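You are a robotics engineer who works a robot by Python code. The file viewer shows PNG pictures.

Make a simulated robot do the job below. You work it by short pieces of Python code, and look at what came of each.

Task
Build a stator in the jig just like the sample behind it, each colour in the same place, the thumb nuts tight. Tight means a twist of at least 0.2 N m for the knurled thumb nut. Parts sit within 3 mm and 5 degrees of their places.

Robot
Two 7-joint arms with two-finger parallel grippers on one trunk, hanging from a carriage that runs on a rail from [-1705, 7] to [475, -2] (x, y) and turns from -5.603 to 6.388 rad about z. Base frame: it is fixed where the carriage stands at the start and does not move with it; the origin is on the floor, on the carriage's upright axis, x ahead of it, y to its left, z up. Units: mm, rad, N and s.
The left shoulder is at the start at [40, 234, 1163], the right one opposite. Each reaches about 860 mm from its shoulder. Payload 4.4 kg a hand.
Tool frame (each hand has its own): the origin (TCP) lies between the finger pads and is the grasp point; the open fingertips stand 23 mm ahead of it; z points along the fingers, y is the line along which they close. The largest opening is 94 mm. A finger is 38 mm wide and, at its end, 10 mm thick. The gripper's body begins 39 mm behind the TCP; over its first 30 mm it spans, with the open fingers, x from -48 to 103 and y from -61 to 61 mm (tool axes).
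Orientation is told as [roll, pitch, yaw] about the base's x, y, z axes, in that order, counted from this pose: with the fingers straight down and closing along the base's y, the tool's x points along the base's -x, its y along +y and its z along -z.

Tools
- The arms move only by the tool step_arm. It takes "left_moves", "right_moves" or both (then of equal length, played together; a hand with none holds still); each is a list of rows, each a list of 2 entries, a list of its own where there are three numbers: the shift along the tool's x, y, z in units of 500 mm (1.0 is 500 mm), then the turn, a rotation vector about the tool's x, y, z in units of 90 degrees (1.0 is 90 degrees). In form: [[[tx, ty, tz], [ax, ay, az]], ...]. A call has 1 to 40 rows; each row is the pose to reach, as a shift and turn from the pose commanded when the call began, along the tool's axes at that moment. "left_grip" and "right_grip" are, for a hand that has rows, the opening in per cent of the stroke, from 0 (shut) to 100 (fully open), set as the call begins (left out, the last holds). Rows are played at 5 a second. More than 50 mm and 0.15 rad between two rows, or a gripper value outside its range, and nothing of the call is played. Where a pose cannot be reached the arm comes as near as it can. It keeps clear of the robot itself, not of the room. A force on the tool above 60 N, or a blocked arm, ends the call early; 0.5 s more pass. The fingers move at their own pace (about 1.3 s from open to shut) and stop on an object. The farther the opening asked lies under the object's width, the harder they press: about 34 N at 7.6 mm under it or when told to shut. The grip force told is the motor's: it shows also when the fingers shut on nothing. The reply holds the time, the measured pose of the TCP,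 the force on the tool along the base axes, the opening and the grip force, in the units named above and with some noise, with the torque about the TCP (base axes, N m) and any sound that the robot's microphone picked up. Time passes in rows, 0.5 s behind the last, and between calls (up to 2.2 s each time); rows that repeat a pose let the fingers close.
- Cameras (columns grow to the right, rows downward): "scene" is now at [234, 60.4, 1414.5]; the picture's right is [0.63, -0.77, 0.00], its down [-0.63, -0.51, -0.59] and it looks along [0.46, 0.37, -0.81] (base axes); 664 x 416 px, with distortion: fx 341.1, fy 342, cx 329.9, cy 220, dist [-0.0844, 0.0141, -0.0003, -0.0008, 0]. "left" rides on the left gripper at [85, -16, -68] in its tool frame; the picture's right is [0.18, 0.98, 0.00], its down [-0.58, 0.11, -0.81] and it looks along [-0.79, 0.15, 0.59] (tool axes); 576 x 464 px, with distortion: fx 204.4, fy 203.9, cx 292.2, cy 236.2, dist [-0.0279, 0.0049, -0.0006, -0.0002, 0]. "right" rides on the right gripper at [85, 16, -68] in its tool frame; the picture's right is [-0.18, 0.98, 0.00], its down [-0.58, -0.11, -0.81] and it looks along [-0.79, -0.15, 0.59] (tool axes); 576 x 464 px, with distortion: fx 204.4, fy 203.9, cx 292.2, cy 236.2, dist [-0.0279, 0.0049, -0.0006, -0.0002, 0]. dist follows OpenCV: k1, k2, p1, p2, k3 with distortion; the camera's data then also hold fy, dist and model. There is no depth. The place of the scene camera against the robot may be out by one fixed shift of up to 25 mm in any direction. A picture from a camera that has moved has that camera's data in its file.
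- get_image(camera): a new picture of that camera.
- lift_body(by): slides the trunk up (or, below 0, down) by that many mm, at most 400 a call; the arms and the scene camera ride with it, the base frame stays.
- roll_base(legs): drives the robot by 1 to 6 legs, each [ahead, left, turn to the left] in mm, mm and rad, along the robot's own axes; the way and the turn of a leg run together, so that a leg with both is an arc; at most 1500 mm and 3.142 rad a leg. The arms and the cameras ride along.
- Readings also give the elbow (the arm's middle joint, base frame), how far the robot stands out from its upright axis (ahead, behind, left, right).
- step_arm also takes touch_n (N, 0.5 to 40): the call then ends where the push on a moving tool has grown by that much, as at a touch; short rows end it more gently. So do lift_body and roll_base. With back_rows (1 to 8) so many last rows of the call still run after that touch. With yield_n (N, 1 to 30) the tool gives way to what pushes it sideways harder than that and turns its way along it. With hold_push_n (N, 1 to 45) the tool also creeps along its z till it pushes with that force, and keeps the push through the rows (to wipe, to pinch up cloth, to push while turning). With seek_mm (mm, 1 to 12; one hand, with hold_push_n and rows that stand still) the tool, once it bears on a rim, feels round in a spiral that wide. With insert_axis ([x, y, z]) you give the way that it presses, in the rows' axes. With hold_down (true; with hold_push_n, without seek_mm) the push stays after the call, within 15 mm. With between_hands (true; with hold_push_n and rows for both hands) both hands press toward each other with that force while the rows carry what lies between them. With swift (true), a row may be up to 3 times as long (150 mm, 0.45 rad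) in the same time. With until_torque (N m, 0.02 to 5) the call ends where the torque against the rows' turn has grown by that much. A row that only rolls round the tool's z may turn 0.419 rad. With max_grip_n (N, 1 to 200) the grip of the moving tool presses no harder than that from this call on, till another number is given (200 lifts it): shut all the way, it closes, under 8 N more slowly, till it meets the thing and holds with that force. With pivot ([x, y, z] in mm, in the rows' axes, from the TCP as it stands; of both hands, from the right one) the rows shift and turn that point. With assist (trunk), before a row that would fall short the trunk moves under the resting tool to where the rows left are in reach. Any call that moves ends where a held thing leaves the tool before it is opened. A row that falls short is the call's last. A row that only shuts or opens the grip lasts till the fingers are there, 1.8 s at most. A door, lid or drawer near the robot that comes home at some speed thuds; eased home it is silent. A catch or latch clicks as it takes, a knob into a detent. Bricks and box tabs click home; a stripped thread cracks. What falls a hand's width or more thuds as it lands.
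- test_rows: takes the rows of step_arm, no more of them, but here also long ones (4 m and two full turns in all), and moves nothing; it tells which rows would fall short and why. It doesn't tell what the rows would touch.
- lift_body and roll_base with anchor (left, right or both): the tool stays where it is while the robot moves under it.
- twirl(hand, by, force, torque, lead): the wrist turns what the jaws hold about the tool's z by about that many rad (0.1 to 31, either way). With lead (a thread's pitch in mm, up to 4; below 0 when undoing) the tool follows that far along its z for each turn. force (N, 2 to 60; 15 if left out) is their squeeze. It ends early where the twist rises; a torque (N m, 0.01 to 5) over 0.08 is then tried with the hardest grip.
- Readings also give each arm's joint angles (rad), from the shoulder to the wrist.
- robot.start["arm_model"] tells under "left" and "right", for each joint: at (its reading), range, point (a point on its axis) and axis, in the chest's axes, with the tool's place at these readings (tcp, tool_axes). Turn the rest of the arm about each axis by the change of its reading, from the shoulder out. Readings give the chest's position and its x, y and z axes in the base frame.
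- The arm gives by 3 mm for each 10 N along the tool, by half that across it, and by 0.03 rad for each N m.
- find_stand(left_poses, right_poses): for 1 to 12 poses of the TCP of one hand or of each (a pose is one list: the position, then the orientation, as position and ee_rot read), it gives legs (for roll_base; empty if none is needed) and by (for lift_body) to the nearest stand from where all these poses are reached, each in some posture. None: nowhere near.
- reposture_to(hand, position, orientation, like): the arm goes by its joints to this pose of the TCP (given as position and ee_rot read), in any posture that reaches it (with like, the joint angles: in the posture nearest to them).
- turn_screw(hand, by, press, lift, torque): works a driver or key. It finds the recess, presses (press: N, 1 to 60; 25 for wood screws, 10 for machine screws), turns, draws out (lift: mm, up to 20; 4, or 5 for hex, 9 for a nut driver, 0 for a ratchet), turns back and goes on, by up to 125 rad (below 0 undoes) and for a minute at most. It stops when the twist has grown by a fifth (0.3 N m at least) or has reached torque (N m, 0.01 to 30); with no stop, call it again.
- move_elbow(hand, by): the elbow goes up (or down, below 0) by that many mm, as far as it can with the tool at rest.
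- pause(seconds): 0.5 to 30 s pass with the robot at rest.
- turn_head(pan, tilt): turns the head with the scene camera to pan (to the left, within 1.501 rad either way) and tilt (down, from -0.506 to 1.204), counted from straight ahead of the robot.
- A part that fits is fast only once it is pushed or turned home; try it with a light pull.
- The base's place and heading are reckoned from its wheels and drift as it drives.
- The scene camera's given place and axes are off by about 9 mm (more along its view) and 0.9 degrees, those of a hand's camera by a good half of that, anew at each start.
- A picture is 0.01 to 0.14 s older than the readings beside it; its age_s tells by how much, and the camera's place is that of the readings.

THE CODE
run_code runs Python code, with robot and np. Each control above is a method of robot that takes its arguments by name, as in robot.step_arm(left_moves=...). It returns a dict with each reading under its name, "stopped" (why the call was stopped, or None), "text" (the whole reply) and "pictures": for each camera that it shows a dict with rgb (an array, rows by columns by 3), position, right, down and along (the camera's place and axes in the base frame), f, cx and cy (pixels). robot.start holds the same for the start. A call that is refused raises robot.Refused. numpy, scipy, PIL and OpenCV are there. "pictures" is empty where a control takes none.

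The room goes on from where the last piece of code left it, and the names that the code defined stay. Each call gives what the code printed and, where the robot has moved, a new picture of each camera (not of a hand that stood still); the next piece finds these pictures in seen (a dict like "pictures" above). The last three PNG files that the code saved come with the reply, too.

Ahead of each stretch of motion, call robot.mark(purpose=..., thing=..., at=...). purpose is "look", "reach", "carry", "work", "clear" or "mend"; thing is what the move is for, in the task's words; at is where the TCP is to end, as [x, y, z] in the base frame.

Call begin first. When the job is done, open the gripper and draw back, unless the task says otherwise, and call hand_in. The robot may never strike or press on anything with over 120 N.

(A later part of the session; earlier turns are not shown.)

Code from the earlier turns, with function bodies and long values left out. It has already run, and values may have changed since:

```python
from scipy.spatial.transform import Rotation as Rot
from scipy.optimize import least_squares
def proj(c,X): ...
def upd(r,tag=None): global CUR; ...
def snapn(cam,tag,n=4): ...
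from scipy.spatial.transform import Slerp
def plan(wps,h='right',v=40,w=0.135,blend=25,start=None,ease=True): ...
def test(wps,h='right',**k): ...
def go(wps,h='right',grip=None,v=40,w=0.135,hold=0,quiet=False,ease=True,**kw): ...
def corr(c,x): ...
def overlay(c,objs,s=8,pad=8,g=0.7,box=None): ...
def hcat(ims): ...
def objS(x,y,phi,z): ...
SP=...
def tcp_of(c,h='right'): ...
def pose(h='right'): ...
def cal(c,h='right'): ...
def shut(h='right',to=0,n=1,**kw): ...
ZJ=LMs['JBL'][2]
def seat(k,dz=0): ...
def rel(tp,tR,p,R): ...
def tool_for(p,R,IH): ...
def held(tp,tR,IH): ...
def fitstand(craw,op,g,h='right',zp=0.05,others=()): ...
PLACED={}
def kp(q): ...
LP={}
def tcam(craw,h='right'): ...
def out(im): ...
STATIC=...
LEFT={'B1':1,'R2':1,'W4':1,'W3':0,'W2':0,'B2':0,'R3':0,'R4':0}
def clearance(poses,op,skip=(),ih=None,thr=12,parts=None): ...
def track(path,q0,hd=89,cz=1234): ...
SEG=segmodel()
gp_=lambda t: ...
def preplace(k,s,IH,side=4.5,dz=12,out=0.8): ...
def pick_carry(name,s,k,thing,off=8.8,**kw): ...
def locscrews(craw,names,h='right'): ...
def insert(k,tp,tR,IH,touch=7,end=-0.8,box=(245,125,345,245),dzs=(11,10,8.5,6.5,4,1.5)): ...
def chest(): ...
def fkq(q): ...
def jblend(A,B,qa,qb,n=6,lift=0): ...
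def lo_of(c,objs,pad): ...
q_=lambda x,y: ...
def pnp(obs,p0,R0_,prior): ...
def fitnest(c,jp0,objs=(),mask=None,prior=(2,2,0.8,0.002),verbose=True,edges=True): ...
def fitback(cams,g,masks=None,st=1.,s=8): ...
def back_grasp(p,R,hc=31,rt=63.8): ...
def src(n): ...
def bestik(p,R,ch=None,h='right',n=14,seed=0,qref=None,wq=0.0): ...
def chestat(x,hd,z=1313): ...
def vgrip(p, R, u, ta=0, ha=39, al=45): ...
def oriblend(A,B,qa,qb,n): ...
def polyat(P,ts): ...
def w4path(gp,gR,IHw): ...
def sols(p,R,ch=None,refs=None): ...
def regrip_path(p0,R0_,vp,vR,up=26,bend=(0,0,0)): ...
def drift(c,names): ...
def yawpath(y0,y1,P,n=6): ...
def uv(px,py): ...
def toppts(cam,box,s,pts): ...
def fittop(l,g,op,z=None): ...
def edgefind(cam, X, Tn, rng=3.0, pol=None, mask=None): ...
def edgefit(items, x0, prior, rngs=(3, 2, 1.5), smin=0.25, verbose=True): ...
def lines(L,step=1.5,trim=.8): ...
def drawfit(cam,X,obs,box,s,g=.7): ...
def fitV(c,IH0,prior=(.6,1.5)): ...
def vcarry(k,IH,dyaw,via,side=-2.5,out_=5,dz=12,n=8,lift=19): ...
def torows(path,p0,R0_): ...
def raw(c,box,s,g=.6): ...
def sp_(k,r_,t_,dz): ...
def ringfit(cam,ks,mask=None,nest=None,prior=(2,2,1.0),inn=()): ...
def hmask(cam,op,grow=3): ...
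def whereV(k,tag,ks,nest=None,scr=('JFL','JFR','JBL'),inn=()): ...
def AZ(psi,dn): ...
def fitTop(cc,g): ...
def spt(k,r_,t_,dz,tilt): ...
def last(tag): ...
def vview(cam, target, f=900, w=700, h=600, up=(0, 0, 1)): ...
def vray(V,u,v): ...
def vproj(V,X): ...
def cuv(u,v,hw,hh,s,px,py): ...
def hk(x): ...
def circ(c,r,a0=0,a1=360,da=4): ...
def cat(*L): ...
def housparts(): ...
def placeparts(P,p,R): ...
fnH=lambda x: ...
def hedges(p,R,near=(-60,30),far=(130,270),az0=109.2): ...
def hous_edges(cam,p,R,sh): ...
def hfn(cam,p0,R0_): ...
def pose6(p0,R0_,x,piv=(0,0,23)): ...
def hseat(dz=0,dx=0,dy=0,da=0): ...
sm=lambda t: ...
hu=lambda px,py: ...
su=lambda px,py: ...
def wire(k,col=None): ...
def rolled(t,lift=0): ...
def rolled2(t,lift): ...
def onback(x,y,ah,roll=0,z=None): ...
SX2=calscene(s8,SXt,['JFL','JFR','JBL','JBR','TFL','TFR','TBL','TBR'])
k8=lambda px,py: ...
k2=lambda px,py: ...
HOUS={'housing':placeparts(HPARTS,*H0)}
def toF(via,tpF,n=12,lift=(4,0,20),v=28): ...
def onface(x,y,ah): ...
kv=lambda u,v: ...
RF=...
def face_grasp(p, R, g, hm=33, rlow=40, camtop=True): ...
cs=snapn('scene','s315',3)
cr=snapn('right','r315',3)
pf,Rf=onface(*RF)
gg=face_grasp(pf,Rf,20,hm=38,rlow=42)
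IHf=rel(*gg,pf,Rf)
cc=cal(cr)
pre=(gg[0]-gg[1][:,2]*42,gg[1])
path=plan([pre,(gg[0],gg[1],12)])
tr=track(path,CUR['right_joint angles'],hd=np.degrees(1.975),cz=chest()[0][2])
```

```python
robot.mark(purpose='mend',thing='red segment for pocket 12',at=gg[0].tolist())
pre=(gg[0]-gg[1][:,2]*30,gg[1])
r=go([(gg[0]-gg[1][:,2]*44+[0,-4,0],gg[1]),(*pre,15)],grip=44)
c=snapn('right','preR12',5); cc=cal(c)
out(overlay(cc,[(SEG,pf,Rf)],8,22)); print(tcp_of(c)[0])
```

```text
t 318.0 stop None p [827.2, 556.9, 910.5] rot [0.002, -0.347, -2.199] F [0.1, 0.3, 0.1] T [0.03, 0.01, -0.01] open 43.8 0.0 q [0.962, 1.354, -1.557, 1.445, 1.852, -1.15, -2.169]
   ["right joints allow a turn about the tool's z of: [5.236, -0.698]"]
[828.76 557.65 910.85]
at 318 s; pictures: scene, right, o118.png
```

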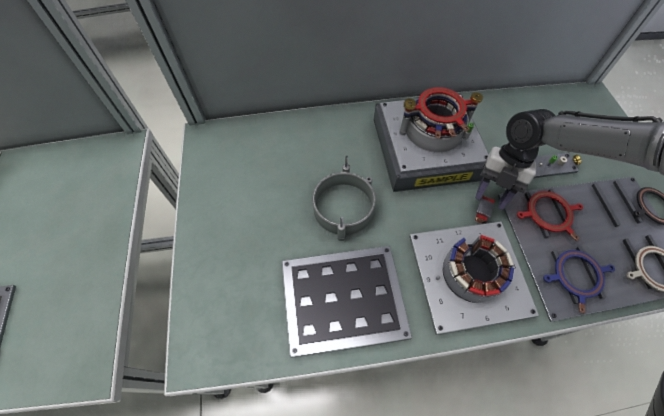

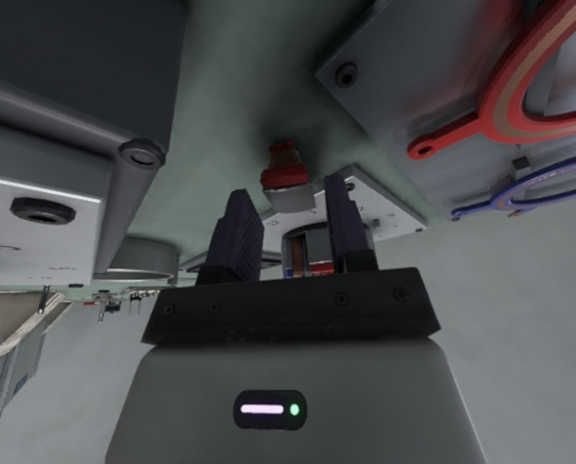

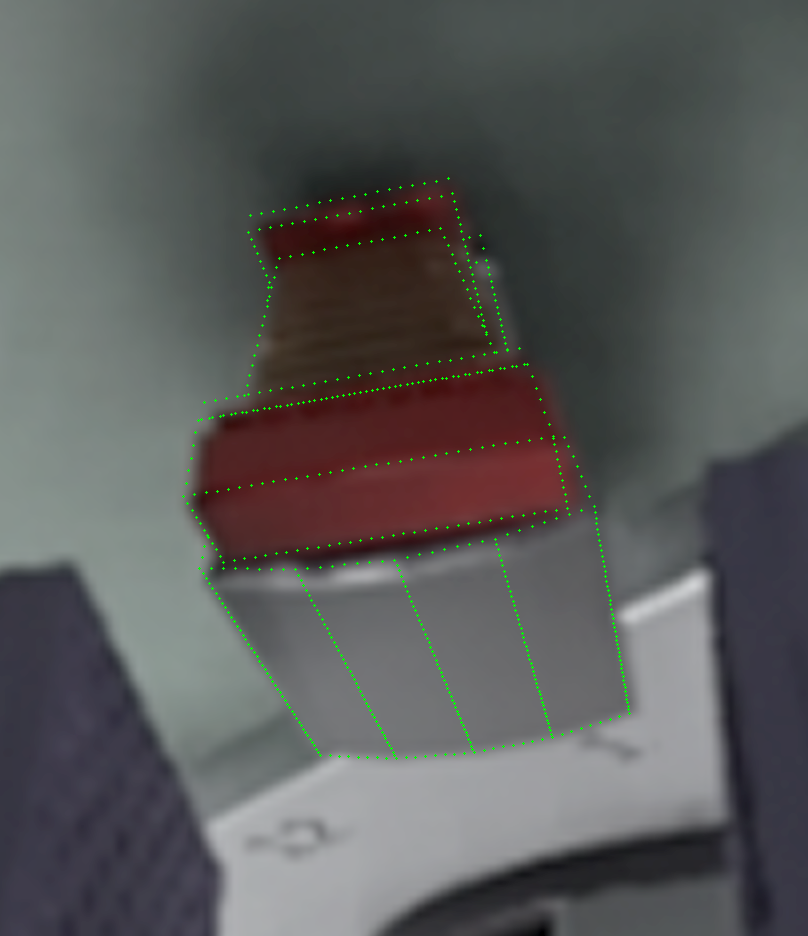

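```python
r=go([(gg[0],gg[1],12)],touch_n=6)
r=shut()
c=snapn('right','gripR12',5); cc=cal(c)
out(overlay(cc,[(SEG,pf,Rf)],8,16)); print(tcp_of(c)[0])
tp,tR=tcp_of(c); print(rel(tp,tR,pf,Rf))
```

```text
t 319.6 stop None p [820.0, 549.1, 884.2] rot [0.005, -0.355, -2.198] F [0.6, 0.2, 0.0] T [-0.01, -0.03, -0.04] open 43.8 0.0 q [0.916, 1.318, -1.567, 1.424, 1.854, -1.101, -2.171]
   ["right joints allow a turn about the tool's z of: [5.236, -0.698]"]
t 320.6 stop None p [820.1, 549.1, 884.2] rot [0.005, -0.355, -2.198] F [0.5, 0.5, 0.9] T [0.03, 0.0, 0.02] open 32.8 34.1 q [0.916, 1.318, -1.566, 1.424, 1.854, -1.101, -2.171]
   ["right joints allow a turn about the tool's z of: [5.236, -0.698]"]
[821.25 550.11 883.7 ]
(array([-30.53,  -0.12,  35.1 ]), array([[-0.35, -0.  ,  0.94],
       [ 0.  ,  1.  ,  0.  ],
       [-0.94,  0.  , -0.35]]))
at 321 s; pictures: scene, right, o119.png
```

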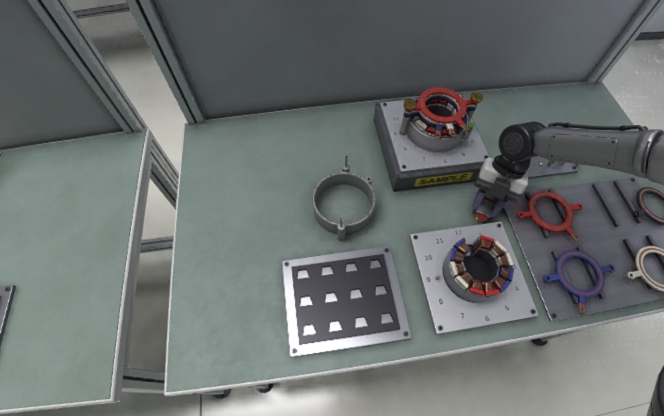

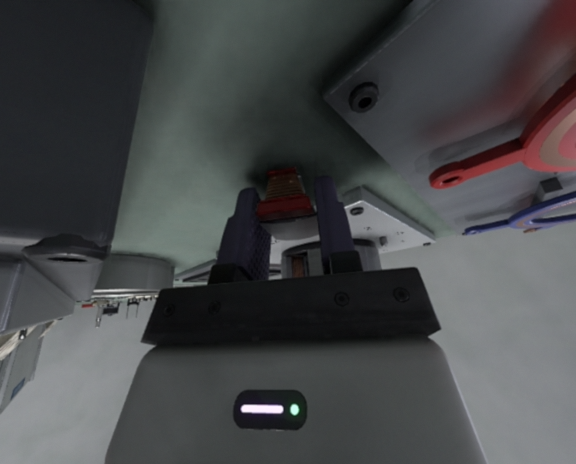

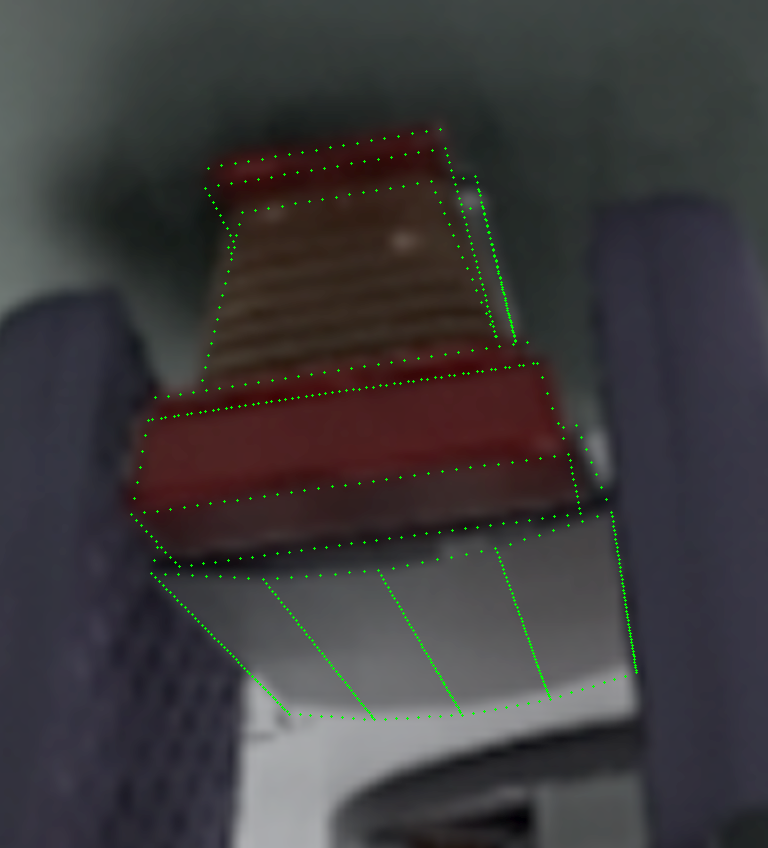

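```python
IHf=rel(tp,tR,pf,Rf); IHf=(np.array([IHf[0][0],0,IHf[0][2]]),IHf[1])
S=objS(830,470,300,ZJ)[1:]
B=tool_for(S[0]+[0,0,10],S[1],IHf)
A=(tp+[0,0,22],tR)
ob=oriblend(A,B,CUR['right_joint angles'],[0.42,1.54,-1.78,1.86,-1.5,-1.0,-0.34],12)
for p,R in ob:
    hp,hR=held(p,R,IHf); print(p.round(0),'toolz',R[:,2].round(2),'seg c',(hp+hR@[3,0,28]).round(0),'eh',hR[:,2].round(2),'er',hR[:,0].round(2))
# direct slerp
print(Rot.from_matrix(tR.T@B[1]).magnitude())
cA=held(*A,IHf); cA=cA[0]+cA[1]@[3,0,28]; cB=S[0]+[0,0,10]+S[1]@[3,0,28]; print(cA,cB)
sl=Slerp([0,1],Rot.from_matrix([tR,B[1]]))
pth=[]
for t in np.linspace(0,1,13):
    R=sl(t).as_matrix(); hR=R@IHf[1]; c_=cA*(1-t)+cB*t; pth.append(tool_for(c_-hR@[3,0,28],hR,IHf))
print(track(pth,CUR['right_joint angles'],hd=np.degrees(1.975),cz=chest()[0][2]).round(2))
clearance(pth,33,skip=('R12',),ih=IHf)
```

```text
[821. 550. 906.] toolz [-0.2  -0.28 -0.94] seg c [814. 540. 886.] eh [ 0.59  0.81 -0.  ] er [0. 0. 1.]
[865. 539. 884.] toolz [ 0.04 -0.23 -0.97] seg c [863. 529. 863.] eh [0.54 0.82 0.19] er [-0.24 -0.06  0.97]
[905. 533. 872.] toolz [ 0.26 -0.13 -0.96] seg c [908. 526. 850.] eh [0.44 0.82 0.37] er [-0.43 -0.16  0.89]
[938. 533. 867.] toolz [ 0.43  0.   -0.9 ] seg c [945. 529. 846.] eh [0.31 0.79 0.53] er [-0.57 -0.3   0.77]
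[962. 537. 869.] toolz [ 0.55  0.16 -0.82] seg c [973. 536. 848.] eh [0.15 0.73 0.67] er [-0.64 -0.45  0.63]
[976. 542. 874.] toolz [ 0.6   0.34 -0.73] seg c [988. 546. 855.] eh [0.   0.63 0.77] er [-0.63 -0.6   0.49]
[978. 547. 881.] toolz [ 0.58  0.52 -0.63] seg c [991. 555. 864.] eh [-0.12  0.51  0.85] er [-0.57 -0.74  0.36]
[971. 549. 889.] toolz [ 0.5   0.68 -0.54] seg c [982. 561. 873.] eh [-0.21  0.37  0.91] er [-0.45 -0.86  0.25]
[954. 546. 895.] toolz [ 0.36  0.81 -0.47] seg c [963. 561. 880.] eh [-0.25  0.23  0.94] er [-0.29 -0.95  0.15]
[929. 536. 901.] toolz [ 0.18  0.89 -0.42] seg c [935. 553. 887.] eh [-0.23  0.11  0.97] er [-0.1  -0.99  0.09]
[901. 516. 905.] toolz [-0.03  0.92 -0.38] seg c [901. 535. 892.] eh [-0.18  0.02  0.98] er [ 0.11 -0.99  0.04]
[870. 488. 909.] toolz [-0.25  0.9  -0.36] seg c [866. 507. 896.] eh [-0.09 -0.01  1.  ] er [ 0.31 -0.95  0.01]
[841. 450. 912.] toolz [-0.47  0.81 -0.35] seg c [832. 467. 900.] eh [ 0. -0.  1.] er [ 0.5  -0.87 -0.  ]
1.8725840871412958
[813.92 539.64 886.31] [831.5  467.4  899.71]
[[   0.95    1.35   -1.55    1.47    1.84   -1.14   -2.15    0.   1244.51]
 [   0.93    1.42   -1.56    1.59    1.73   -1.01   -2.14    0.01 1256.75]
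 [   0.92    1.47   -1.57    1.7     1.6    -0.87   -2.12    0.01 1268.1 ]
 [   0.89    1.52   -1.59    1.8     1.44   -0.74   -2.08    0.02 1278.54]
 [   0.87    1.57   -1.62    1.88    1.23   -0.61   -2.      0.03 1287.91]
 [   0.85    1.61   -1.66    1.94    0.94   -0.49   -1.84    0.05 1295.77]
 [   0.86    1.64   -1.74    1.99    0.54   -0.4    -1.57    0.09 1301.09]
 [   0.94    1.66   -1.89    2.02    0.02   -0.37   -1.2     0.13 1302.74]
 [   1.      1.67   -2.02    2.03   -0.48   -0.41   -0.84    0.11 1301.87]
 [   1.      1.66   -2.1     2.02   -0.88   -0.51   -0.58    0.07 1299.72]
 [   0.97    1.64   -2.16    1.99   -1.16   -0.66   -0.44    0.04 1295.51]
 [   0.94    1.61   -2.2     1.95   -1.35   -0.82   -0.38    0.02 1288.56]
 [   0.9     1.57   -2.24    1.89   -1.48   -0.98   -0.36    0.01 1278.85]]
{('held', 'jig'): (1.8, 7), ('rail', 'p2'): (9.5, 9), ('rail', 'p3'): (7.8, 10)}
at 321 s; pictures: none, as the robot has not moved
```

```python
def mk():
    w=[]
    for t in np.linspace(0,1,9):
        R=sl(t).as_matrix(); hR=R@IHf[1]; c_=cA*(1-t)+cB*t+np.array([9,3,7])*np.sin(np.pi*t)+[0,0,-3*t]; w.append(tool_for(c_-hR@[3,0,28],hR,IHf))
    return w
w=mk(); wps=[(w[0][0],w[0][1],8)]+[(p,R,25) for p,R in w[1:]]
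path=plan(wps,w=0.11); print(len(path))
res=clearance(path[3:],33,skip=('R12',),ih=IHf)
r=test(wps,w=0.11)
```

```text
22
{('held', 'jig'): (5.8, 14), ('rail', 'p2'): (10.7, 14), ('rail', 'p3'): (10.9, 14), ('body', 'ringplate'): (11.7, 18)}
22 rows: every row is in reach
at 321 s; pictures: scene
```

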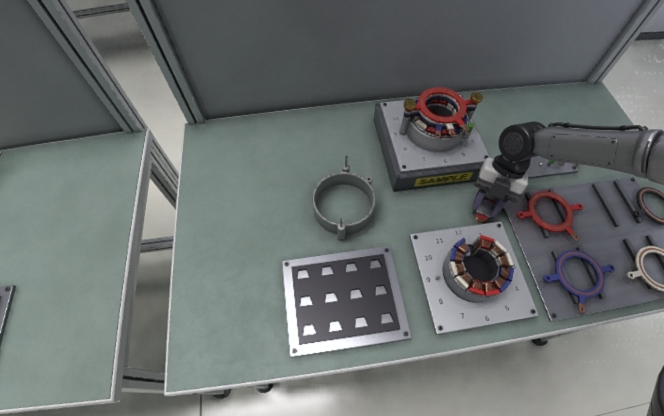

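```python
robot.mark(purpose='mend',thing='red segment for pocket 12',at=tool_for(*S,IHf)[0].tolist())
r=go(wps,w=0.11)
c=snapn('right','upR12',5); cc=cal(c)
out(overlay(tcam(c),[(SEG,*IHf)],8,16)); tp,tR=tcp_of(c); print(held(tp,tR,IHf))
```

```text
t 325.4 stop None p [839.1, 448.9, 910.6] rot [-0.007, 1.222, -1.062] F [0.3, -0.9, -2.1] T [-0.04, 0.05, 0.01] open 32.8 34.4 q [0.932, 1.559, -2.283, 1.89, -1.477, -1.002, -0.36]
   ["right joints allow a turn about the tool's z of: [3.316, -2.618]"]
(array([828.51, 468.53, 870.04]), array([[ 0.5 ,  0.87,  0.01],
       [-0.87,  0.5 ,  0.  ],
       [-0.  , -0.01,  1.  ]]))
at 325 s; pictures: scene, right, o120.png
```

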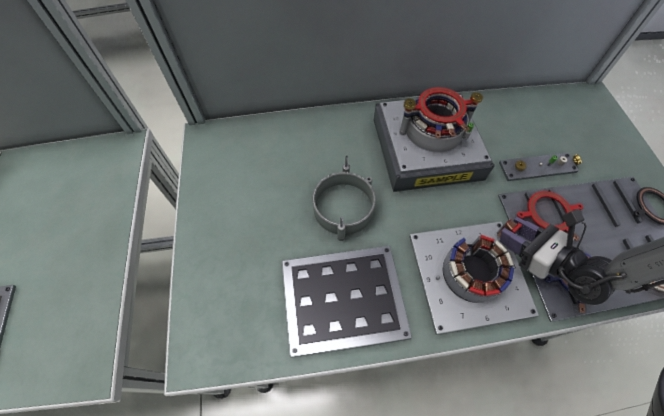

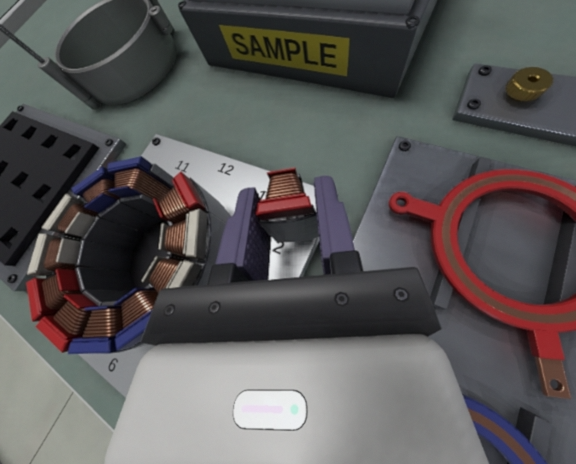

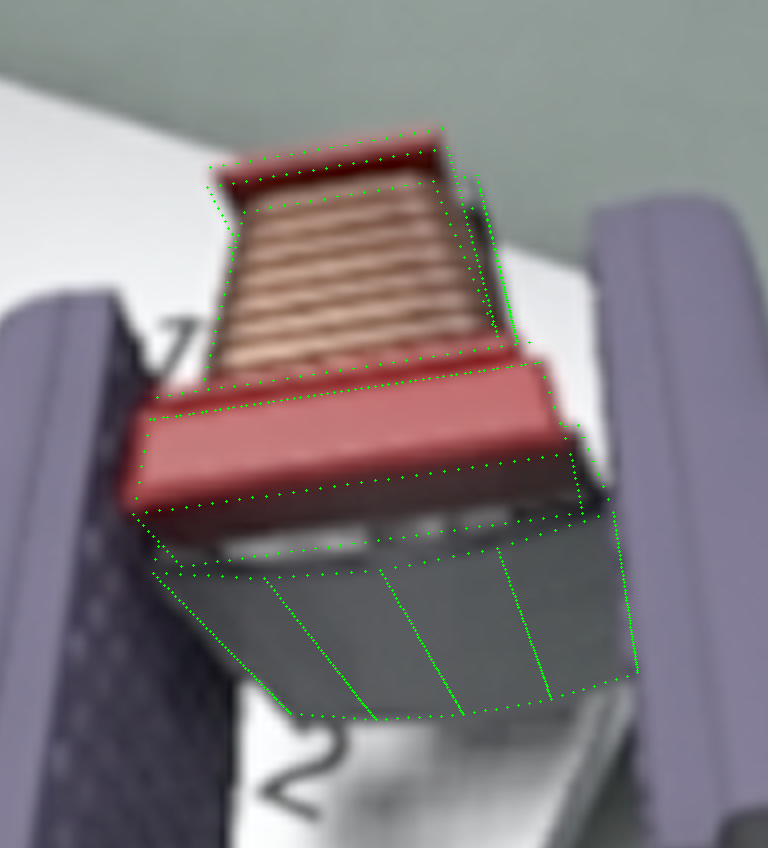

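```python
Sp=S[0]+[-1.0,0,0]
e=tool_for(Sp+[0,0,-2.0],S[1],IHf)
r=go([(*tool_for(Sp+[0,0,3],S[1],IHf),4),(*e,1.6)],touch_n=3.5)
c=snapn('right','dnR12',3); tp,tR=tcp_of(c); print(held(tp,tR,IHf))
out(overlay(tcam(c),[(SEG,*IHf)],8,16))
```

```text
t 327.1 stop stopped in row 6 (right hand): the force on the tool changed by as much as was asked; the commanded pose now lies on the row's line, as far along as the tool got p [840.0, 452.6, 903.4] rot [0.027, 1.224, -1.024] F [-0.2, 0.3, -0.4] T [0.02, 0.03, -0.01] open 32.8 33.8 q [0.92, 1.536, -2.285, 1.866, -1.477, -1.018, -0.36]
   ["right joints allow a turn about the tool's z of: [3.316, -2.618]", "stopped in row 6 (right hand): the force on the tool changed by as much as was asked; the commanded pose now lies on the row's line, as far along as the tool got"]
(array([830.08, 471.5 , 862.78]), array([[ 0.5 ,  0.86, -0.  ],
       [-0.86,  0.5 , -0.01],
       [-0.01,  0.01,  1.  ]]))
at 327 s; pictures: scene, right, o121.png
```

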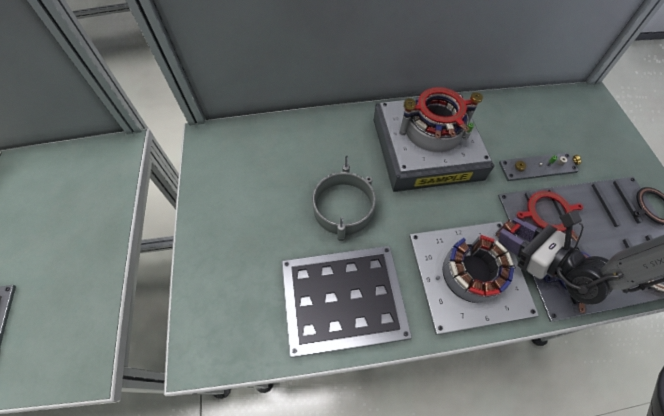

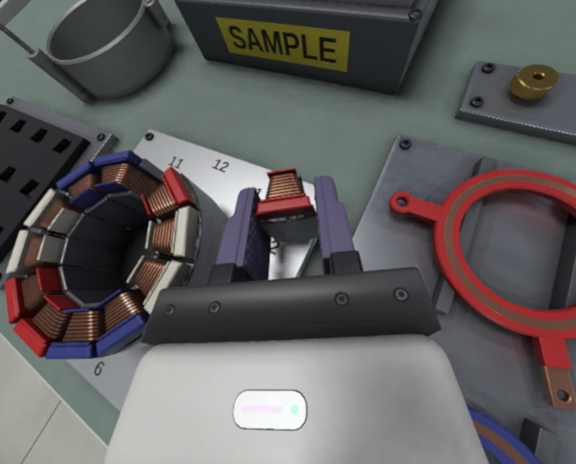

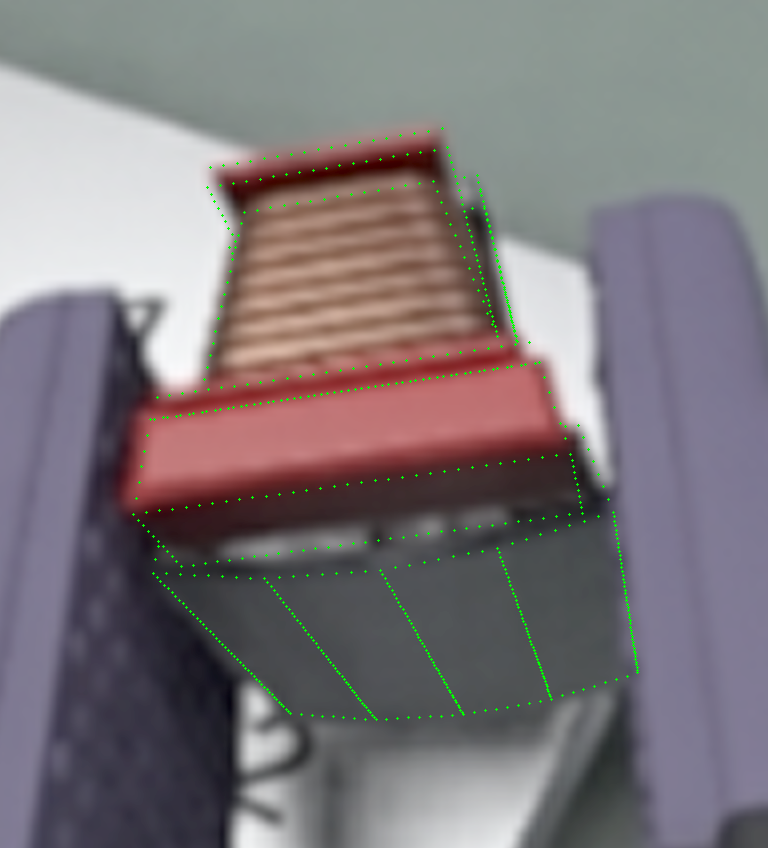

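```python
hp,hR=held(tp,tR,IHf)
r=shut(to=44)
c=snapn('right','relR12',5)
g=np.array([hp[0],hp[1],np.degrees(np.arctan2(hR[1,0],hR[0,0])),ZJ])
x,im=fitstand(c,44,g,zp=1.0); out(im)
SP['R12']=x.copy(); SP['R12'][3]=ZJ; LEFT['R12']=1
S=objS(*SP['R12'])[1:]
vg=vgrip(*S,u=-1,ta=0,ha=38); print(vg)
p0,R0_=pose()
w1=(p0-R0_[:,2]*30+[0,0,14],R0_)
pre=(vg[0]+[0,0,30],vg[1])
sl2=Slerp([0,1],Rot.from_matrix([R0_,vg[1]])); print(Rot.from_matrix(R0_.T@vg[1]).magnitude())
wps=[(*w1,25),(w1[0]*.6+pre[0]*.4+[8,-8,22],sl2(.35).as_matrix()),(pre[0]+[0,0,8],sl2(.9).as_matrix()),(*pre,15)]
path=plan(wps); clearance(path,44); print(track(path,CUR['right_joint angles'],hd=np.degrees(1.975),cz=chest()[0][2]).round(2))
```

```text
t 327.8 stop None p [840.1, 452.3, 903.4] rot [0.025, 1.216, -1.022] F [0.7, 0.0, 0.0] T [0.0, -0.01, 0.01] open 43.5 0.1 q [0.922, 1.539, -2.281, 1.869, -1.473, -1.005, -0.363]
   ["right joints allow a turn about the tool's z of: [3.316, -2.618]"]
stand [824.69 473.35 -57.03 856.45] 0.14
(array([823.95, 469.29, 929.41]), array([[ 0.59,  0.54,  0.59],
       [ 0.38, -0.84,  0.38],
       [ 0.71,  0.  , -0.71]]))
1.5692575271182607
{('finger', 'ringplate'): (11.5, 0), ('finger', 'R12'): (2.4, 0), ('body', 'ringplate'): (10.9, 0)}
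[[   0.92    1.56   -2.28    1.88   -1.49   -1.     -0.35    0.   1277.16]
 [   0.92    1.62   -2.28    1.93   -1.52   -0.99   -0.36    0.   1290.53]
 [   0.92    1.67   -2.27    1.99   -1.43   -0.98   -0.4     0.01 1300.28]
 [   0.94    1.69   -2.25    2.07   -1.26   -0.98   -0.48    0.02 1305.33]
 [   0.95    1.71   -2.23    2.14   -1.07   -0.99   -0.57    0.02 1309.01]
 [   0.97    1.72   -2.21    2.2    -0.89   -1.03   -0.65    0.02 1311.09]
 [   0.99    1.71   -2.18    2.25   -0.71   -1.09   -0.71    0.01 1308.68]
 [   1.01    1.68   -2.15    2.28   -0.53   -1.17   -0.75    0.01 1302.38]
 [   1.04    1.64   -2.13    2.3    -0.35   -1.26   -0.77    0.01 1295.51]
 [   1.07    1.6    -2.1     2.31   -0.19   -1.34   -0.77    0.01 1288.72]
 [   1.1     1.56   -2.07    2.31   -0.03   -1.43   -0.75    0.01 1282.46]
 [   1.13    1.52   -2.04    2.29    0.13   -1.5    -0.72    0.01 1277.01]
 [   1.15    1.48   -2.01    2.27    0.28   -1.56   -0.68    0.01 1272.28]
 [   1.16    1.45   -1.99    2.23    0.41   -1.6    -0.64    0.01 1268.12]
 [   1.16    1.44   -1.98    2.22    0.45   -1.61   -0.62    0.   1266.63]]
at 328 s; pictures: scene, right, o122.png
```

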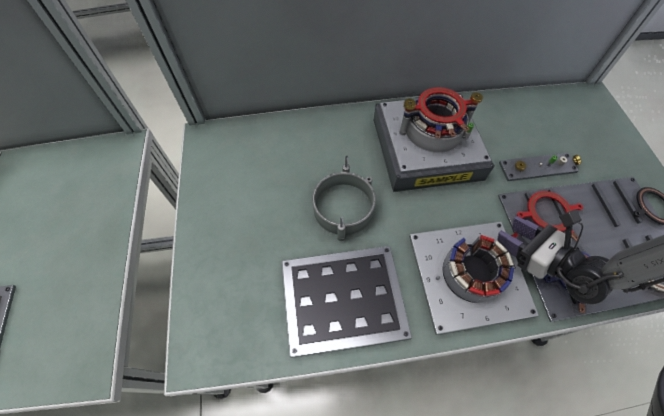

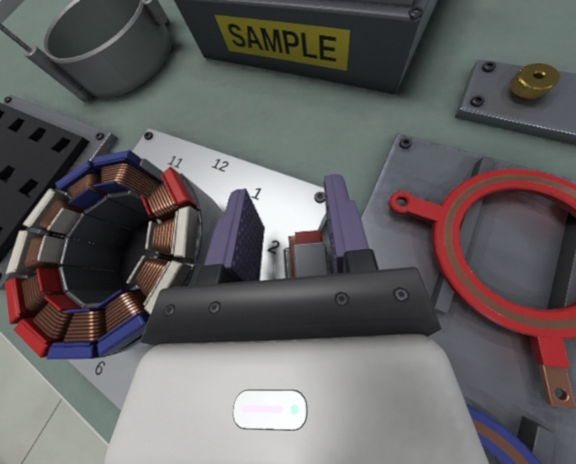

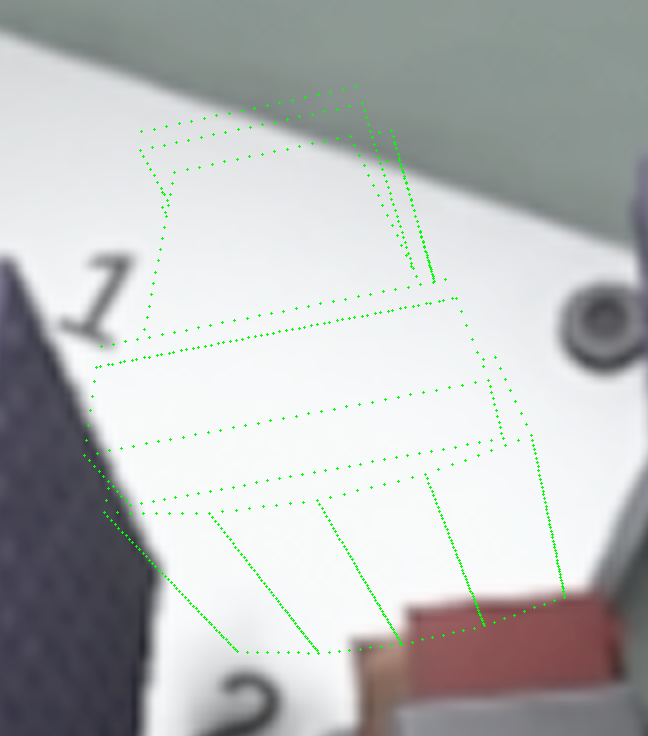

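```python
c=snapn('right','fellR12',6); cs=snapn('scene','fellR12s',4)
out(hcat([raw(c,(230,170,370,300),7,.7)]))
out(raw(cs,(470,190,600,320),8,.7))
print(CUR['text'])
```

```text
time: 327.8
left_position: [-41.3, 122.7, 1242.8]
left_ee_rot: [0.001, 0.0, 1.977]
left_force: [0.4, -0.1, 0.7]
left_mean force: [-0.08, 0.34, -0.15]
left_ft_torque: [0.01, -0.02, 0.01]
left_opening: 93.9
left_grip_force: 0.2
left_joint angles: [-0.042, 1.525, 0.398, 2.29, 1.777, -1.868, 0.742]
left_elbow: [-114.4, -176.4, 1302.0]
right_position: [840.1, 452.3, 903.4]
right_ee_rot: [0.025, 1.216, -1.022]
right_force: [0.7, 0.0, 0.0]
right_mean force: [0.27, 0.19, -0.13]
right_ft_torque: [0.0, -0.01, 0.01]
right_opening: 43.5
right_grip_force: 0.1
right_joint angles: [0.922, 1.539, -2.281, 1.869, -1.473, -1.005, -0.363]
right_elbow: [1007.9, 288.9, 1270.6]
right joints allow a turn about the tool's z of: [3.316, -2.618]
trunk travel left (down, up): [-447.0, 323.0]
robot x, y, heading: [469.8, -1.5, 1.975]
stands out: [372.0, 94.0, 681.0, 672.0]
chest position: [470.2, -1.9, 1309.3]
chest axes: [[-0.3938, 0.9192, -0.0001], [-0.9192, -0.3938, 0.0], [0.0, 0.0001, 1.0]]
head pan, tilt: [-0.55, 1.098]
at 328 s; pictures: o123.png, o124.png
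```

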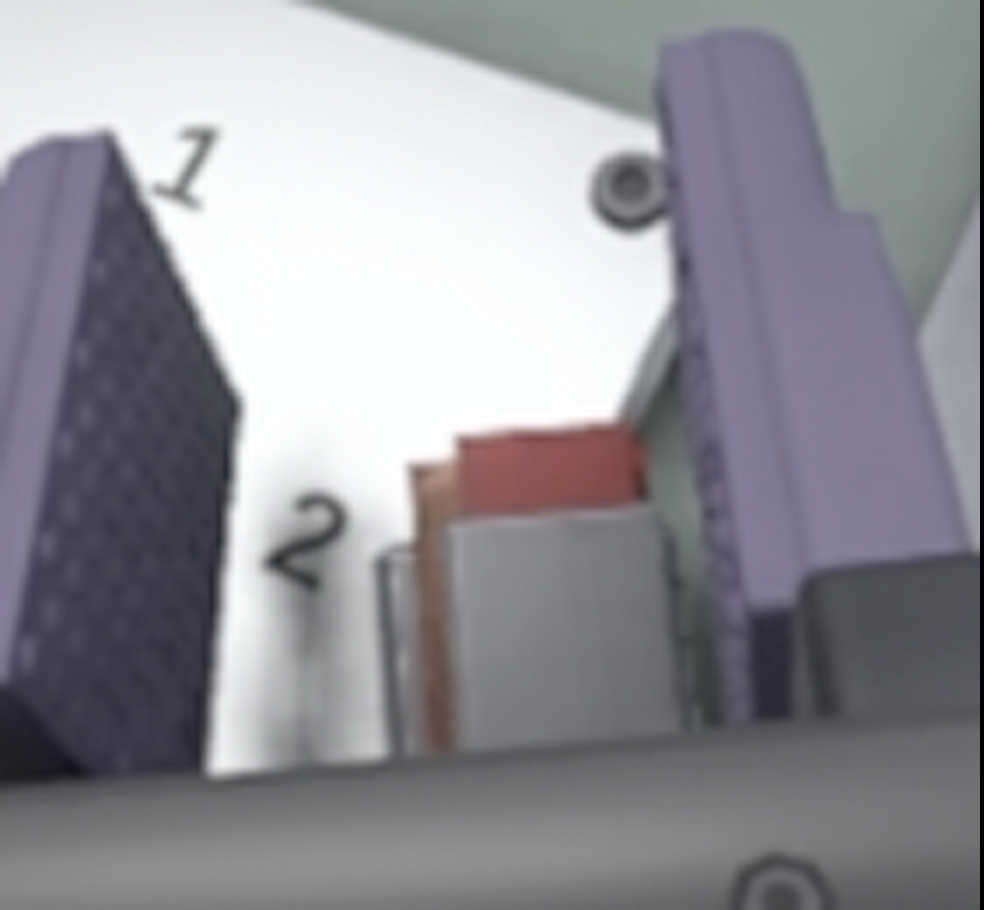

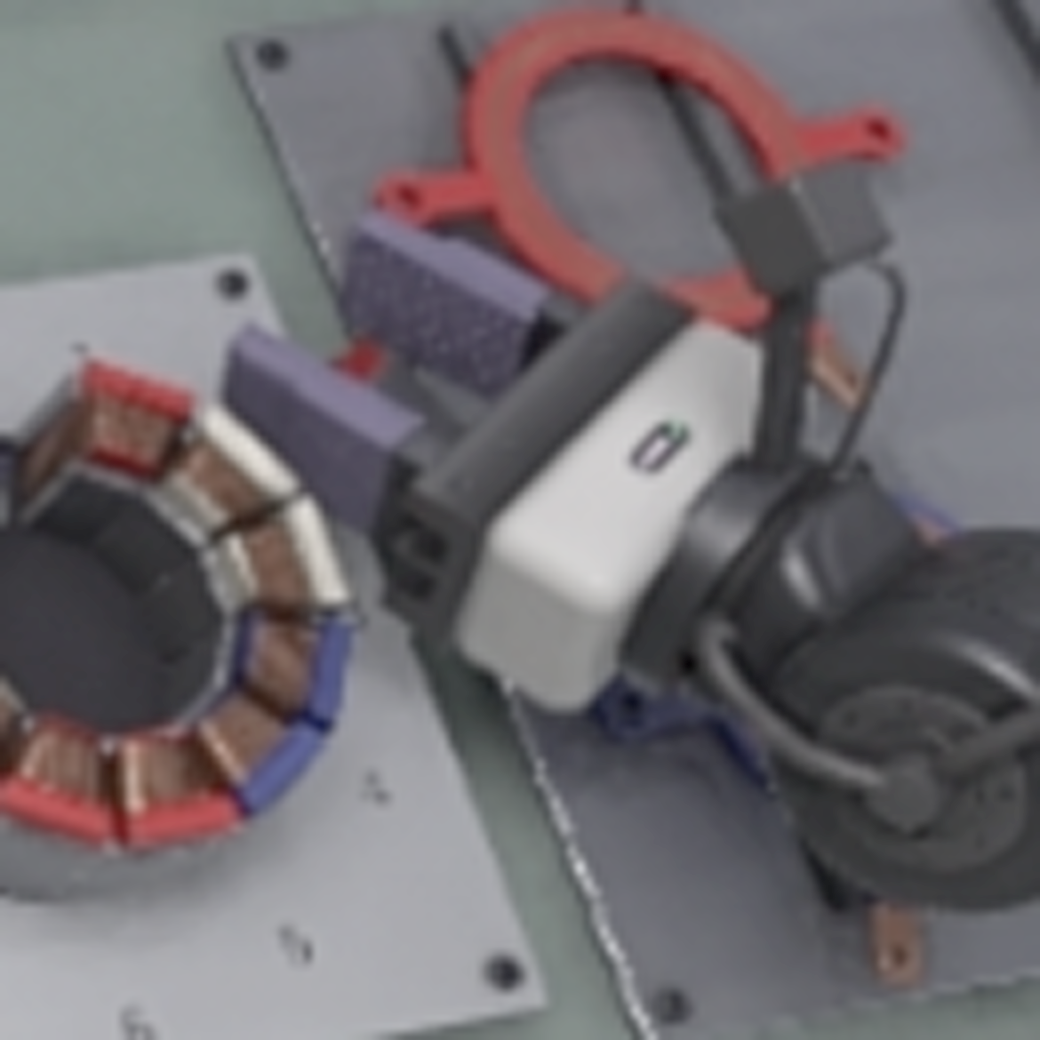

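```python
cc=cal(c); sc=corr(cs,SX2)
px=lambda u,v:np.array([(u+.5)/7+230-.5,(v+.5)/7+170-.5])
# er points down; eh toward 300deg; et=eh x er
pb,Rb=onback(850,436,300,z=ZJ)
print(Rb.round(2), proj(cc,pb+Rb@[-9,7.9,0]),proj(cc,pb+Rb@[-9,-7.9,0]))
sg=1 if proj(cc,pb+Rb@[-9,7.9,0])[0]>proj(cc,pb+Rb@[-9,-7.9,0])[0] else -1
obsP=[([-9,-7.9*sg,0],px(458,437)),([-9,7.9*sg,0],px(632,422)),([-11.6,-9.1*sg,8.1],px(452,522)),([-11.6,9.1*sg,8.1],px(655,503)),([8.9,-14.2*sg,8.1],px(378,556))]
def f(x):
    p,R=pose6(pb,Rb,x,piv=(3,0,28))
    e=[(proj(cc,p+R@np.array(X))-u)/.6 for X,u in obsP]
    e.append((proj(sc,p+R@[-9,0,3])-np.array([514.6,234.6]))/.8)
    # shoe's long edges
    for X,u in (([-11.6,-9.1*sg],px(456,745)),([-11.6,9.1*sg],px(680,728))):
        a=proj(cc,p+R@np.r_[X,8.1]); b=proj(cc,p+R@np.r_[X,35]); t=(b-a)/np.linalg.norm(b-a); e.append([np.cross(t,u-a)/.6])
    return np.r_[np.concatenate(e),x/np.array([10,10,10,15,15,15])]
s=least_squares(f,np.zeros(6)); print(s.x,s.fun.round(1)); p_,R_=pose6(pb,Rb,s.x,piv=(3,0,28)); print(p_,R_.round(2))
V=np.vstack([q['V'] for q in SEG])@R_.T+p_; print(V.min(0),V.max(0))
out(hcat([overlay(cc,[(SEG,p_,R_)],8,box=(260,200,350,300)),overlay(sc,[(SEG,p_,R_)],12,box=(495,215,555,275))]))
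clearance([pose()],44,skip=('R12',)); LP['R12']=(p_,R_); LEFT['R12']=0; clearance([pose()],44)
```

```text
[[ 0.    0.87  0.5 ]
 [ 0.    0.5  -0.87]
 [-1.    0.    0.  ]] [304.01 224.08] [280.   227.03]
[  0.15   6.09   4.26   0.79   4.57 -13.41] [-0.9 -1.  -0.7  0.8 -0.8 -1.   0.4  1.2  0.8 -0.   0.9 -0.5  1.7 -0.7  0.   0.6  0.4  0.1  0.3 -0.9]
[844.73 459.99 881.54] [[-0.24  0.84  0.48]
 [-0.05  0.48 -0.87]
 [-0.97 -0.23 -0.08]]
[831.42 402.46 859.05] [880.98 465.54 894.27]
{('finger', 'ringplate'): (8.8, 0), ('body', 'ringplate'): (5.7, 0)}
{('finger', 'ringplate'): (8.8, 0), ('finger', 'R12'): (3.7, 0), ('rail', 'R12'): (3.0, 0), ('body', 'ringplate'): (5.7, 0), ('body', 'R12'): (9.3, 0)}
at 328 s; pictures: o125.png
```

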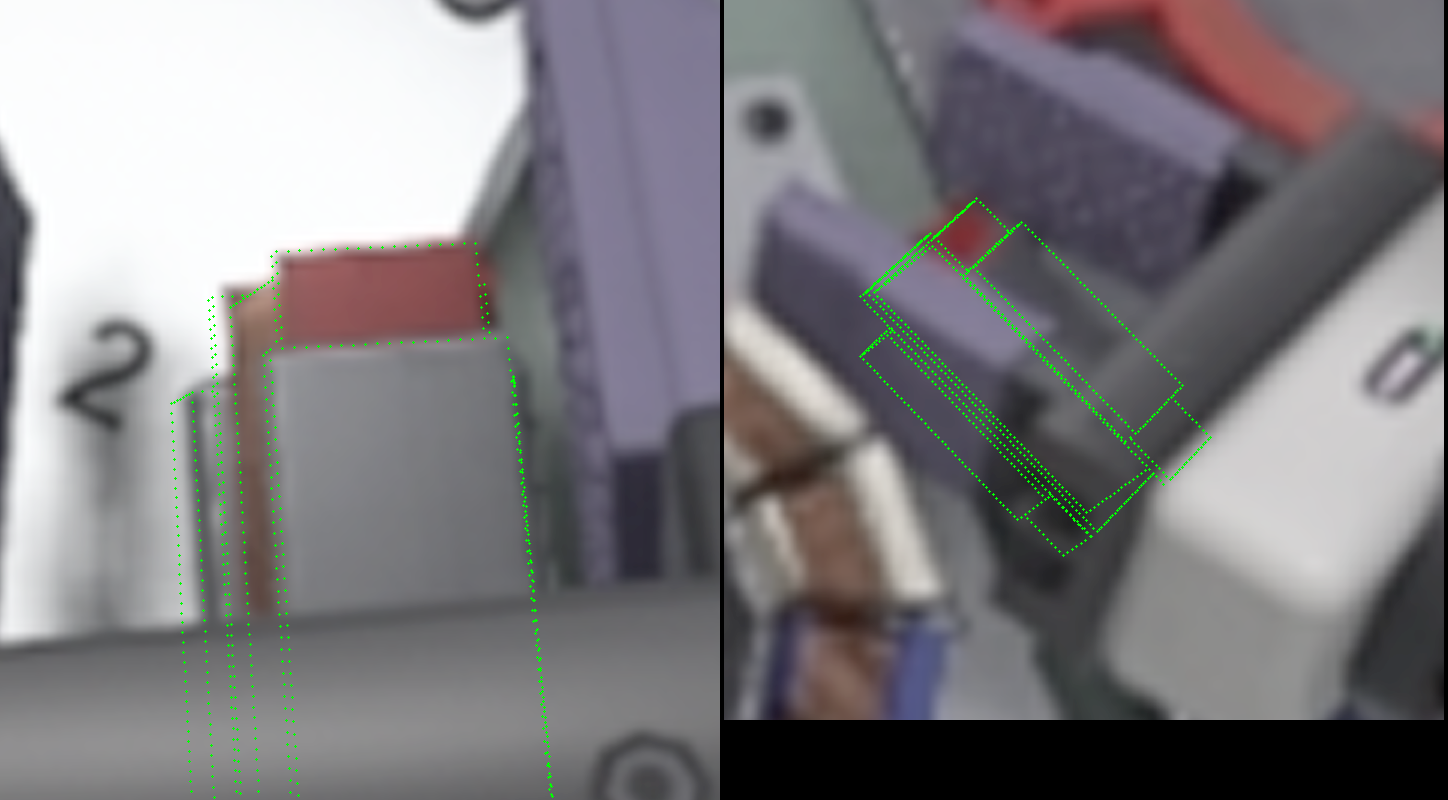

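```python
def bgrasp(p,R,g,hm=36,rlow=21.0,camtop=False):
    # tangential grip from the inner side, hand leaning g to the top end; lowest finger corner at (r=rlow,h=hm)
    er,et,eh=R.T; a=np.radians(g); z=er*np.cos(a)-eh*np.sin(a); x=eh*np.cos(a)+er*np.sin(a)
    tcp=p+er*rlow+eh*hm-(19*x+23*z)
    if not camtop: x=-x
    return tcp,np.c_[x,np.cross(z,x),z]
gg=bgrasp(p_,R_,35,hm=38,rlow=20); print(gg)
p0,R0_=pose()
pre=(gg[0]-gg[1][:,2]*42,gg[1])
wps=[(p0+[0,0,26],R0_,12),(*pre,25)]
path=plan(wps); clearance(path,44); clearance([gg],44)
print(track(path+[gg],CUR['right_joint angles'],hd=np.degrees(1.975),cz=chest()[0][2]).round(2))
IHb=rel(*gg,p_,R_)
for phi,xy in ((300,(822,478)),(330,(815,478)),(270,(822,480)),(240,(825,475))):
    T=tool_for(*objS(*xy,phi,ZJ)[1:],IHb); print(phi,T[0].round(0)); clearance([T],44,skip=('R12',),ih=IHb)
    sols(*T,refs=([0.9,1.4,-1.8,2,1.5,-1.5,-1.5],))
```

```text
(array([864.12, 429.27, 888.23]), array([[-0.25,  0.84, -0.47],
       [ 0.74,  0.48,  0.46],
       [ 0.62, -0.23, -0.75]]))
{('finger', 'ringplate'): (10.8, 0), ('finger', 'R12'): (3.8, 0), ('rail', 'R12'): (4.8, 0), ('body', 'ringplate'): (9.7, 0), ('body', 'R12'): (10.2, 0)}
{('finger', 'table'): (2.3, 0), ('finger', 'jig'): (2.6, 0), ('finger', 'ringplate'): (-14.3, 0), ('finger', 'R12'): (5.4, 0)}
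[[   0.93    1.55   -2.28    1.87   -1.48   -1.     -0.36    0.   1275.18]
 [   0.94    1.59   -2.26    1.9    -1.49   -0.96   -0.36    0.   1283.42]
 [   0.95    1.64   -2.24    1.94   -1.51   -0.89   -0.35    0.01 1293.52]
 [   0.95    1.69   -2.21    1.96   -1.54   -0.75   -0.29    0.01 1306.22]
 [   0.93    1.74   -2.16    1.96   -1.6    -0.58   -0.18    0.02 1318.25]
 [   0.9     1.78   -2.1     1.96   -1.71   -0.43   -0.02    0.04 1328.95]
 [   0.8     1.8    -2.      1.96   -1.89   -0.32    0.21    0.07 1338.94]
 [   0.75    1.8    -1.94    1.95   -1.98   -0.29    0.33    0.04 1342.98]
 [   0.78    1.69   -1.97    1.89   -1.79   -0.29    0.17    0.06 1310.95]]
300 [817. 486. 897.]
{('finger', 'jig'): (6.9, 0), ('cam', 'table'): (-6.9, 0), ('cam', 'sample'): (6.4, 0), ('wrist', 'sample'): (-1.4, 0), ('held', 'jig'): (0.0, 0)}
   0.0 0.05 [ 1.21  1.08 -2.04  1.4   1.73 -1.71 -2.96]
330 [807. 483. 897.]
{('finger', 'jig'): (6.9, 0), ('finger', 'p1'): (7.3, 0), ('finger', 'p2'): (8.7, 0), ('rail', 'p11'): (10.7, 0), ('rail', 'p1'): (3.4, 0), ('cam', 'table'): (-6.9, 0), ('held', 'jig'): (0.0, 0)}
   11.0 0.0 [ 1.52  0.91 -2.57  1.65  1.55 -1.5  -3.  ]
270 [822. 490. 897.]
{('finger', 'jig'): (6.9, 0), ('cam', 'table'): (-6.9, 0), ('cam', 'sample'): (-1.5, 0), ('wrist', 'sample'): (2.1, 0), ('held', 'jig'): (0.0, 0)}
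   0.0 0.2 [ 1.14  1.13 -1.97  1.23  2.07 -1.66 -2.8 ]
240 [830. 483. 897.]
{('finger', 'jig'): (6.9, 0), ('finger', 'ringplate'): (10.1, 0), ('cam', 'table'): (-6.9, 0), ('cam', 'ringplate'): (-19.8, 0), ('held', 'jig'): (0.0, 0)}
   0.0 0.43 [ 0.81  1.26 -1.56  1.21  2.28 -1.58 -2.55]
at 328 s; pictures: none, as the robot has not moved
```

```python
robot.mark(purpose='mend',thing='toppled red segment for pocket 12',at=pre[0].tolist())
g0=bgrasp(p_,R_,42,hm=36,rlow=19); pre=(g0[0]-g0[1][:,2]*30+[0,0,24],g0[1])
wps=[(p0+[0,0,26],R0_,10),(*pre,22)]
r=go(wps)
c=snapn('right','pre2R12',6); cs=snapn('scene','pre2R12s',3); cc=cal(c)
out(hcat([overlay(cc,[(SEG,p_,R_)],8,25),raw(cs,(480,200,580,300),8,.7)]))
```

```text
t 330.0 stop None p [878.5, 411.0, 933.0] rot [-0.328, 0.779, -1.292] F [-0.1, -0.1, -0.2] T [-0.02, 0.02, -0.01] open 43.5 0.1 q [0.761, 1.806, -1.984, 1.974, -1.833, -0.426, 0.166]
   ["right joints allow a turn about the tool's z of: [2.793, -4.014]"]
at 330 s; pictures: scene, right, o126.png
```

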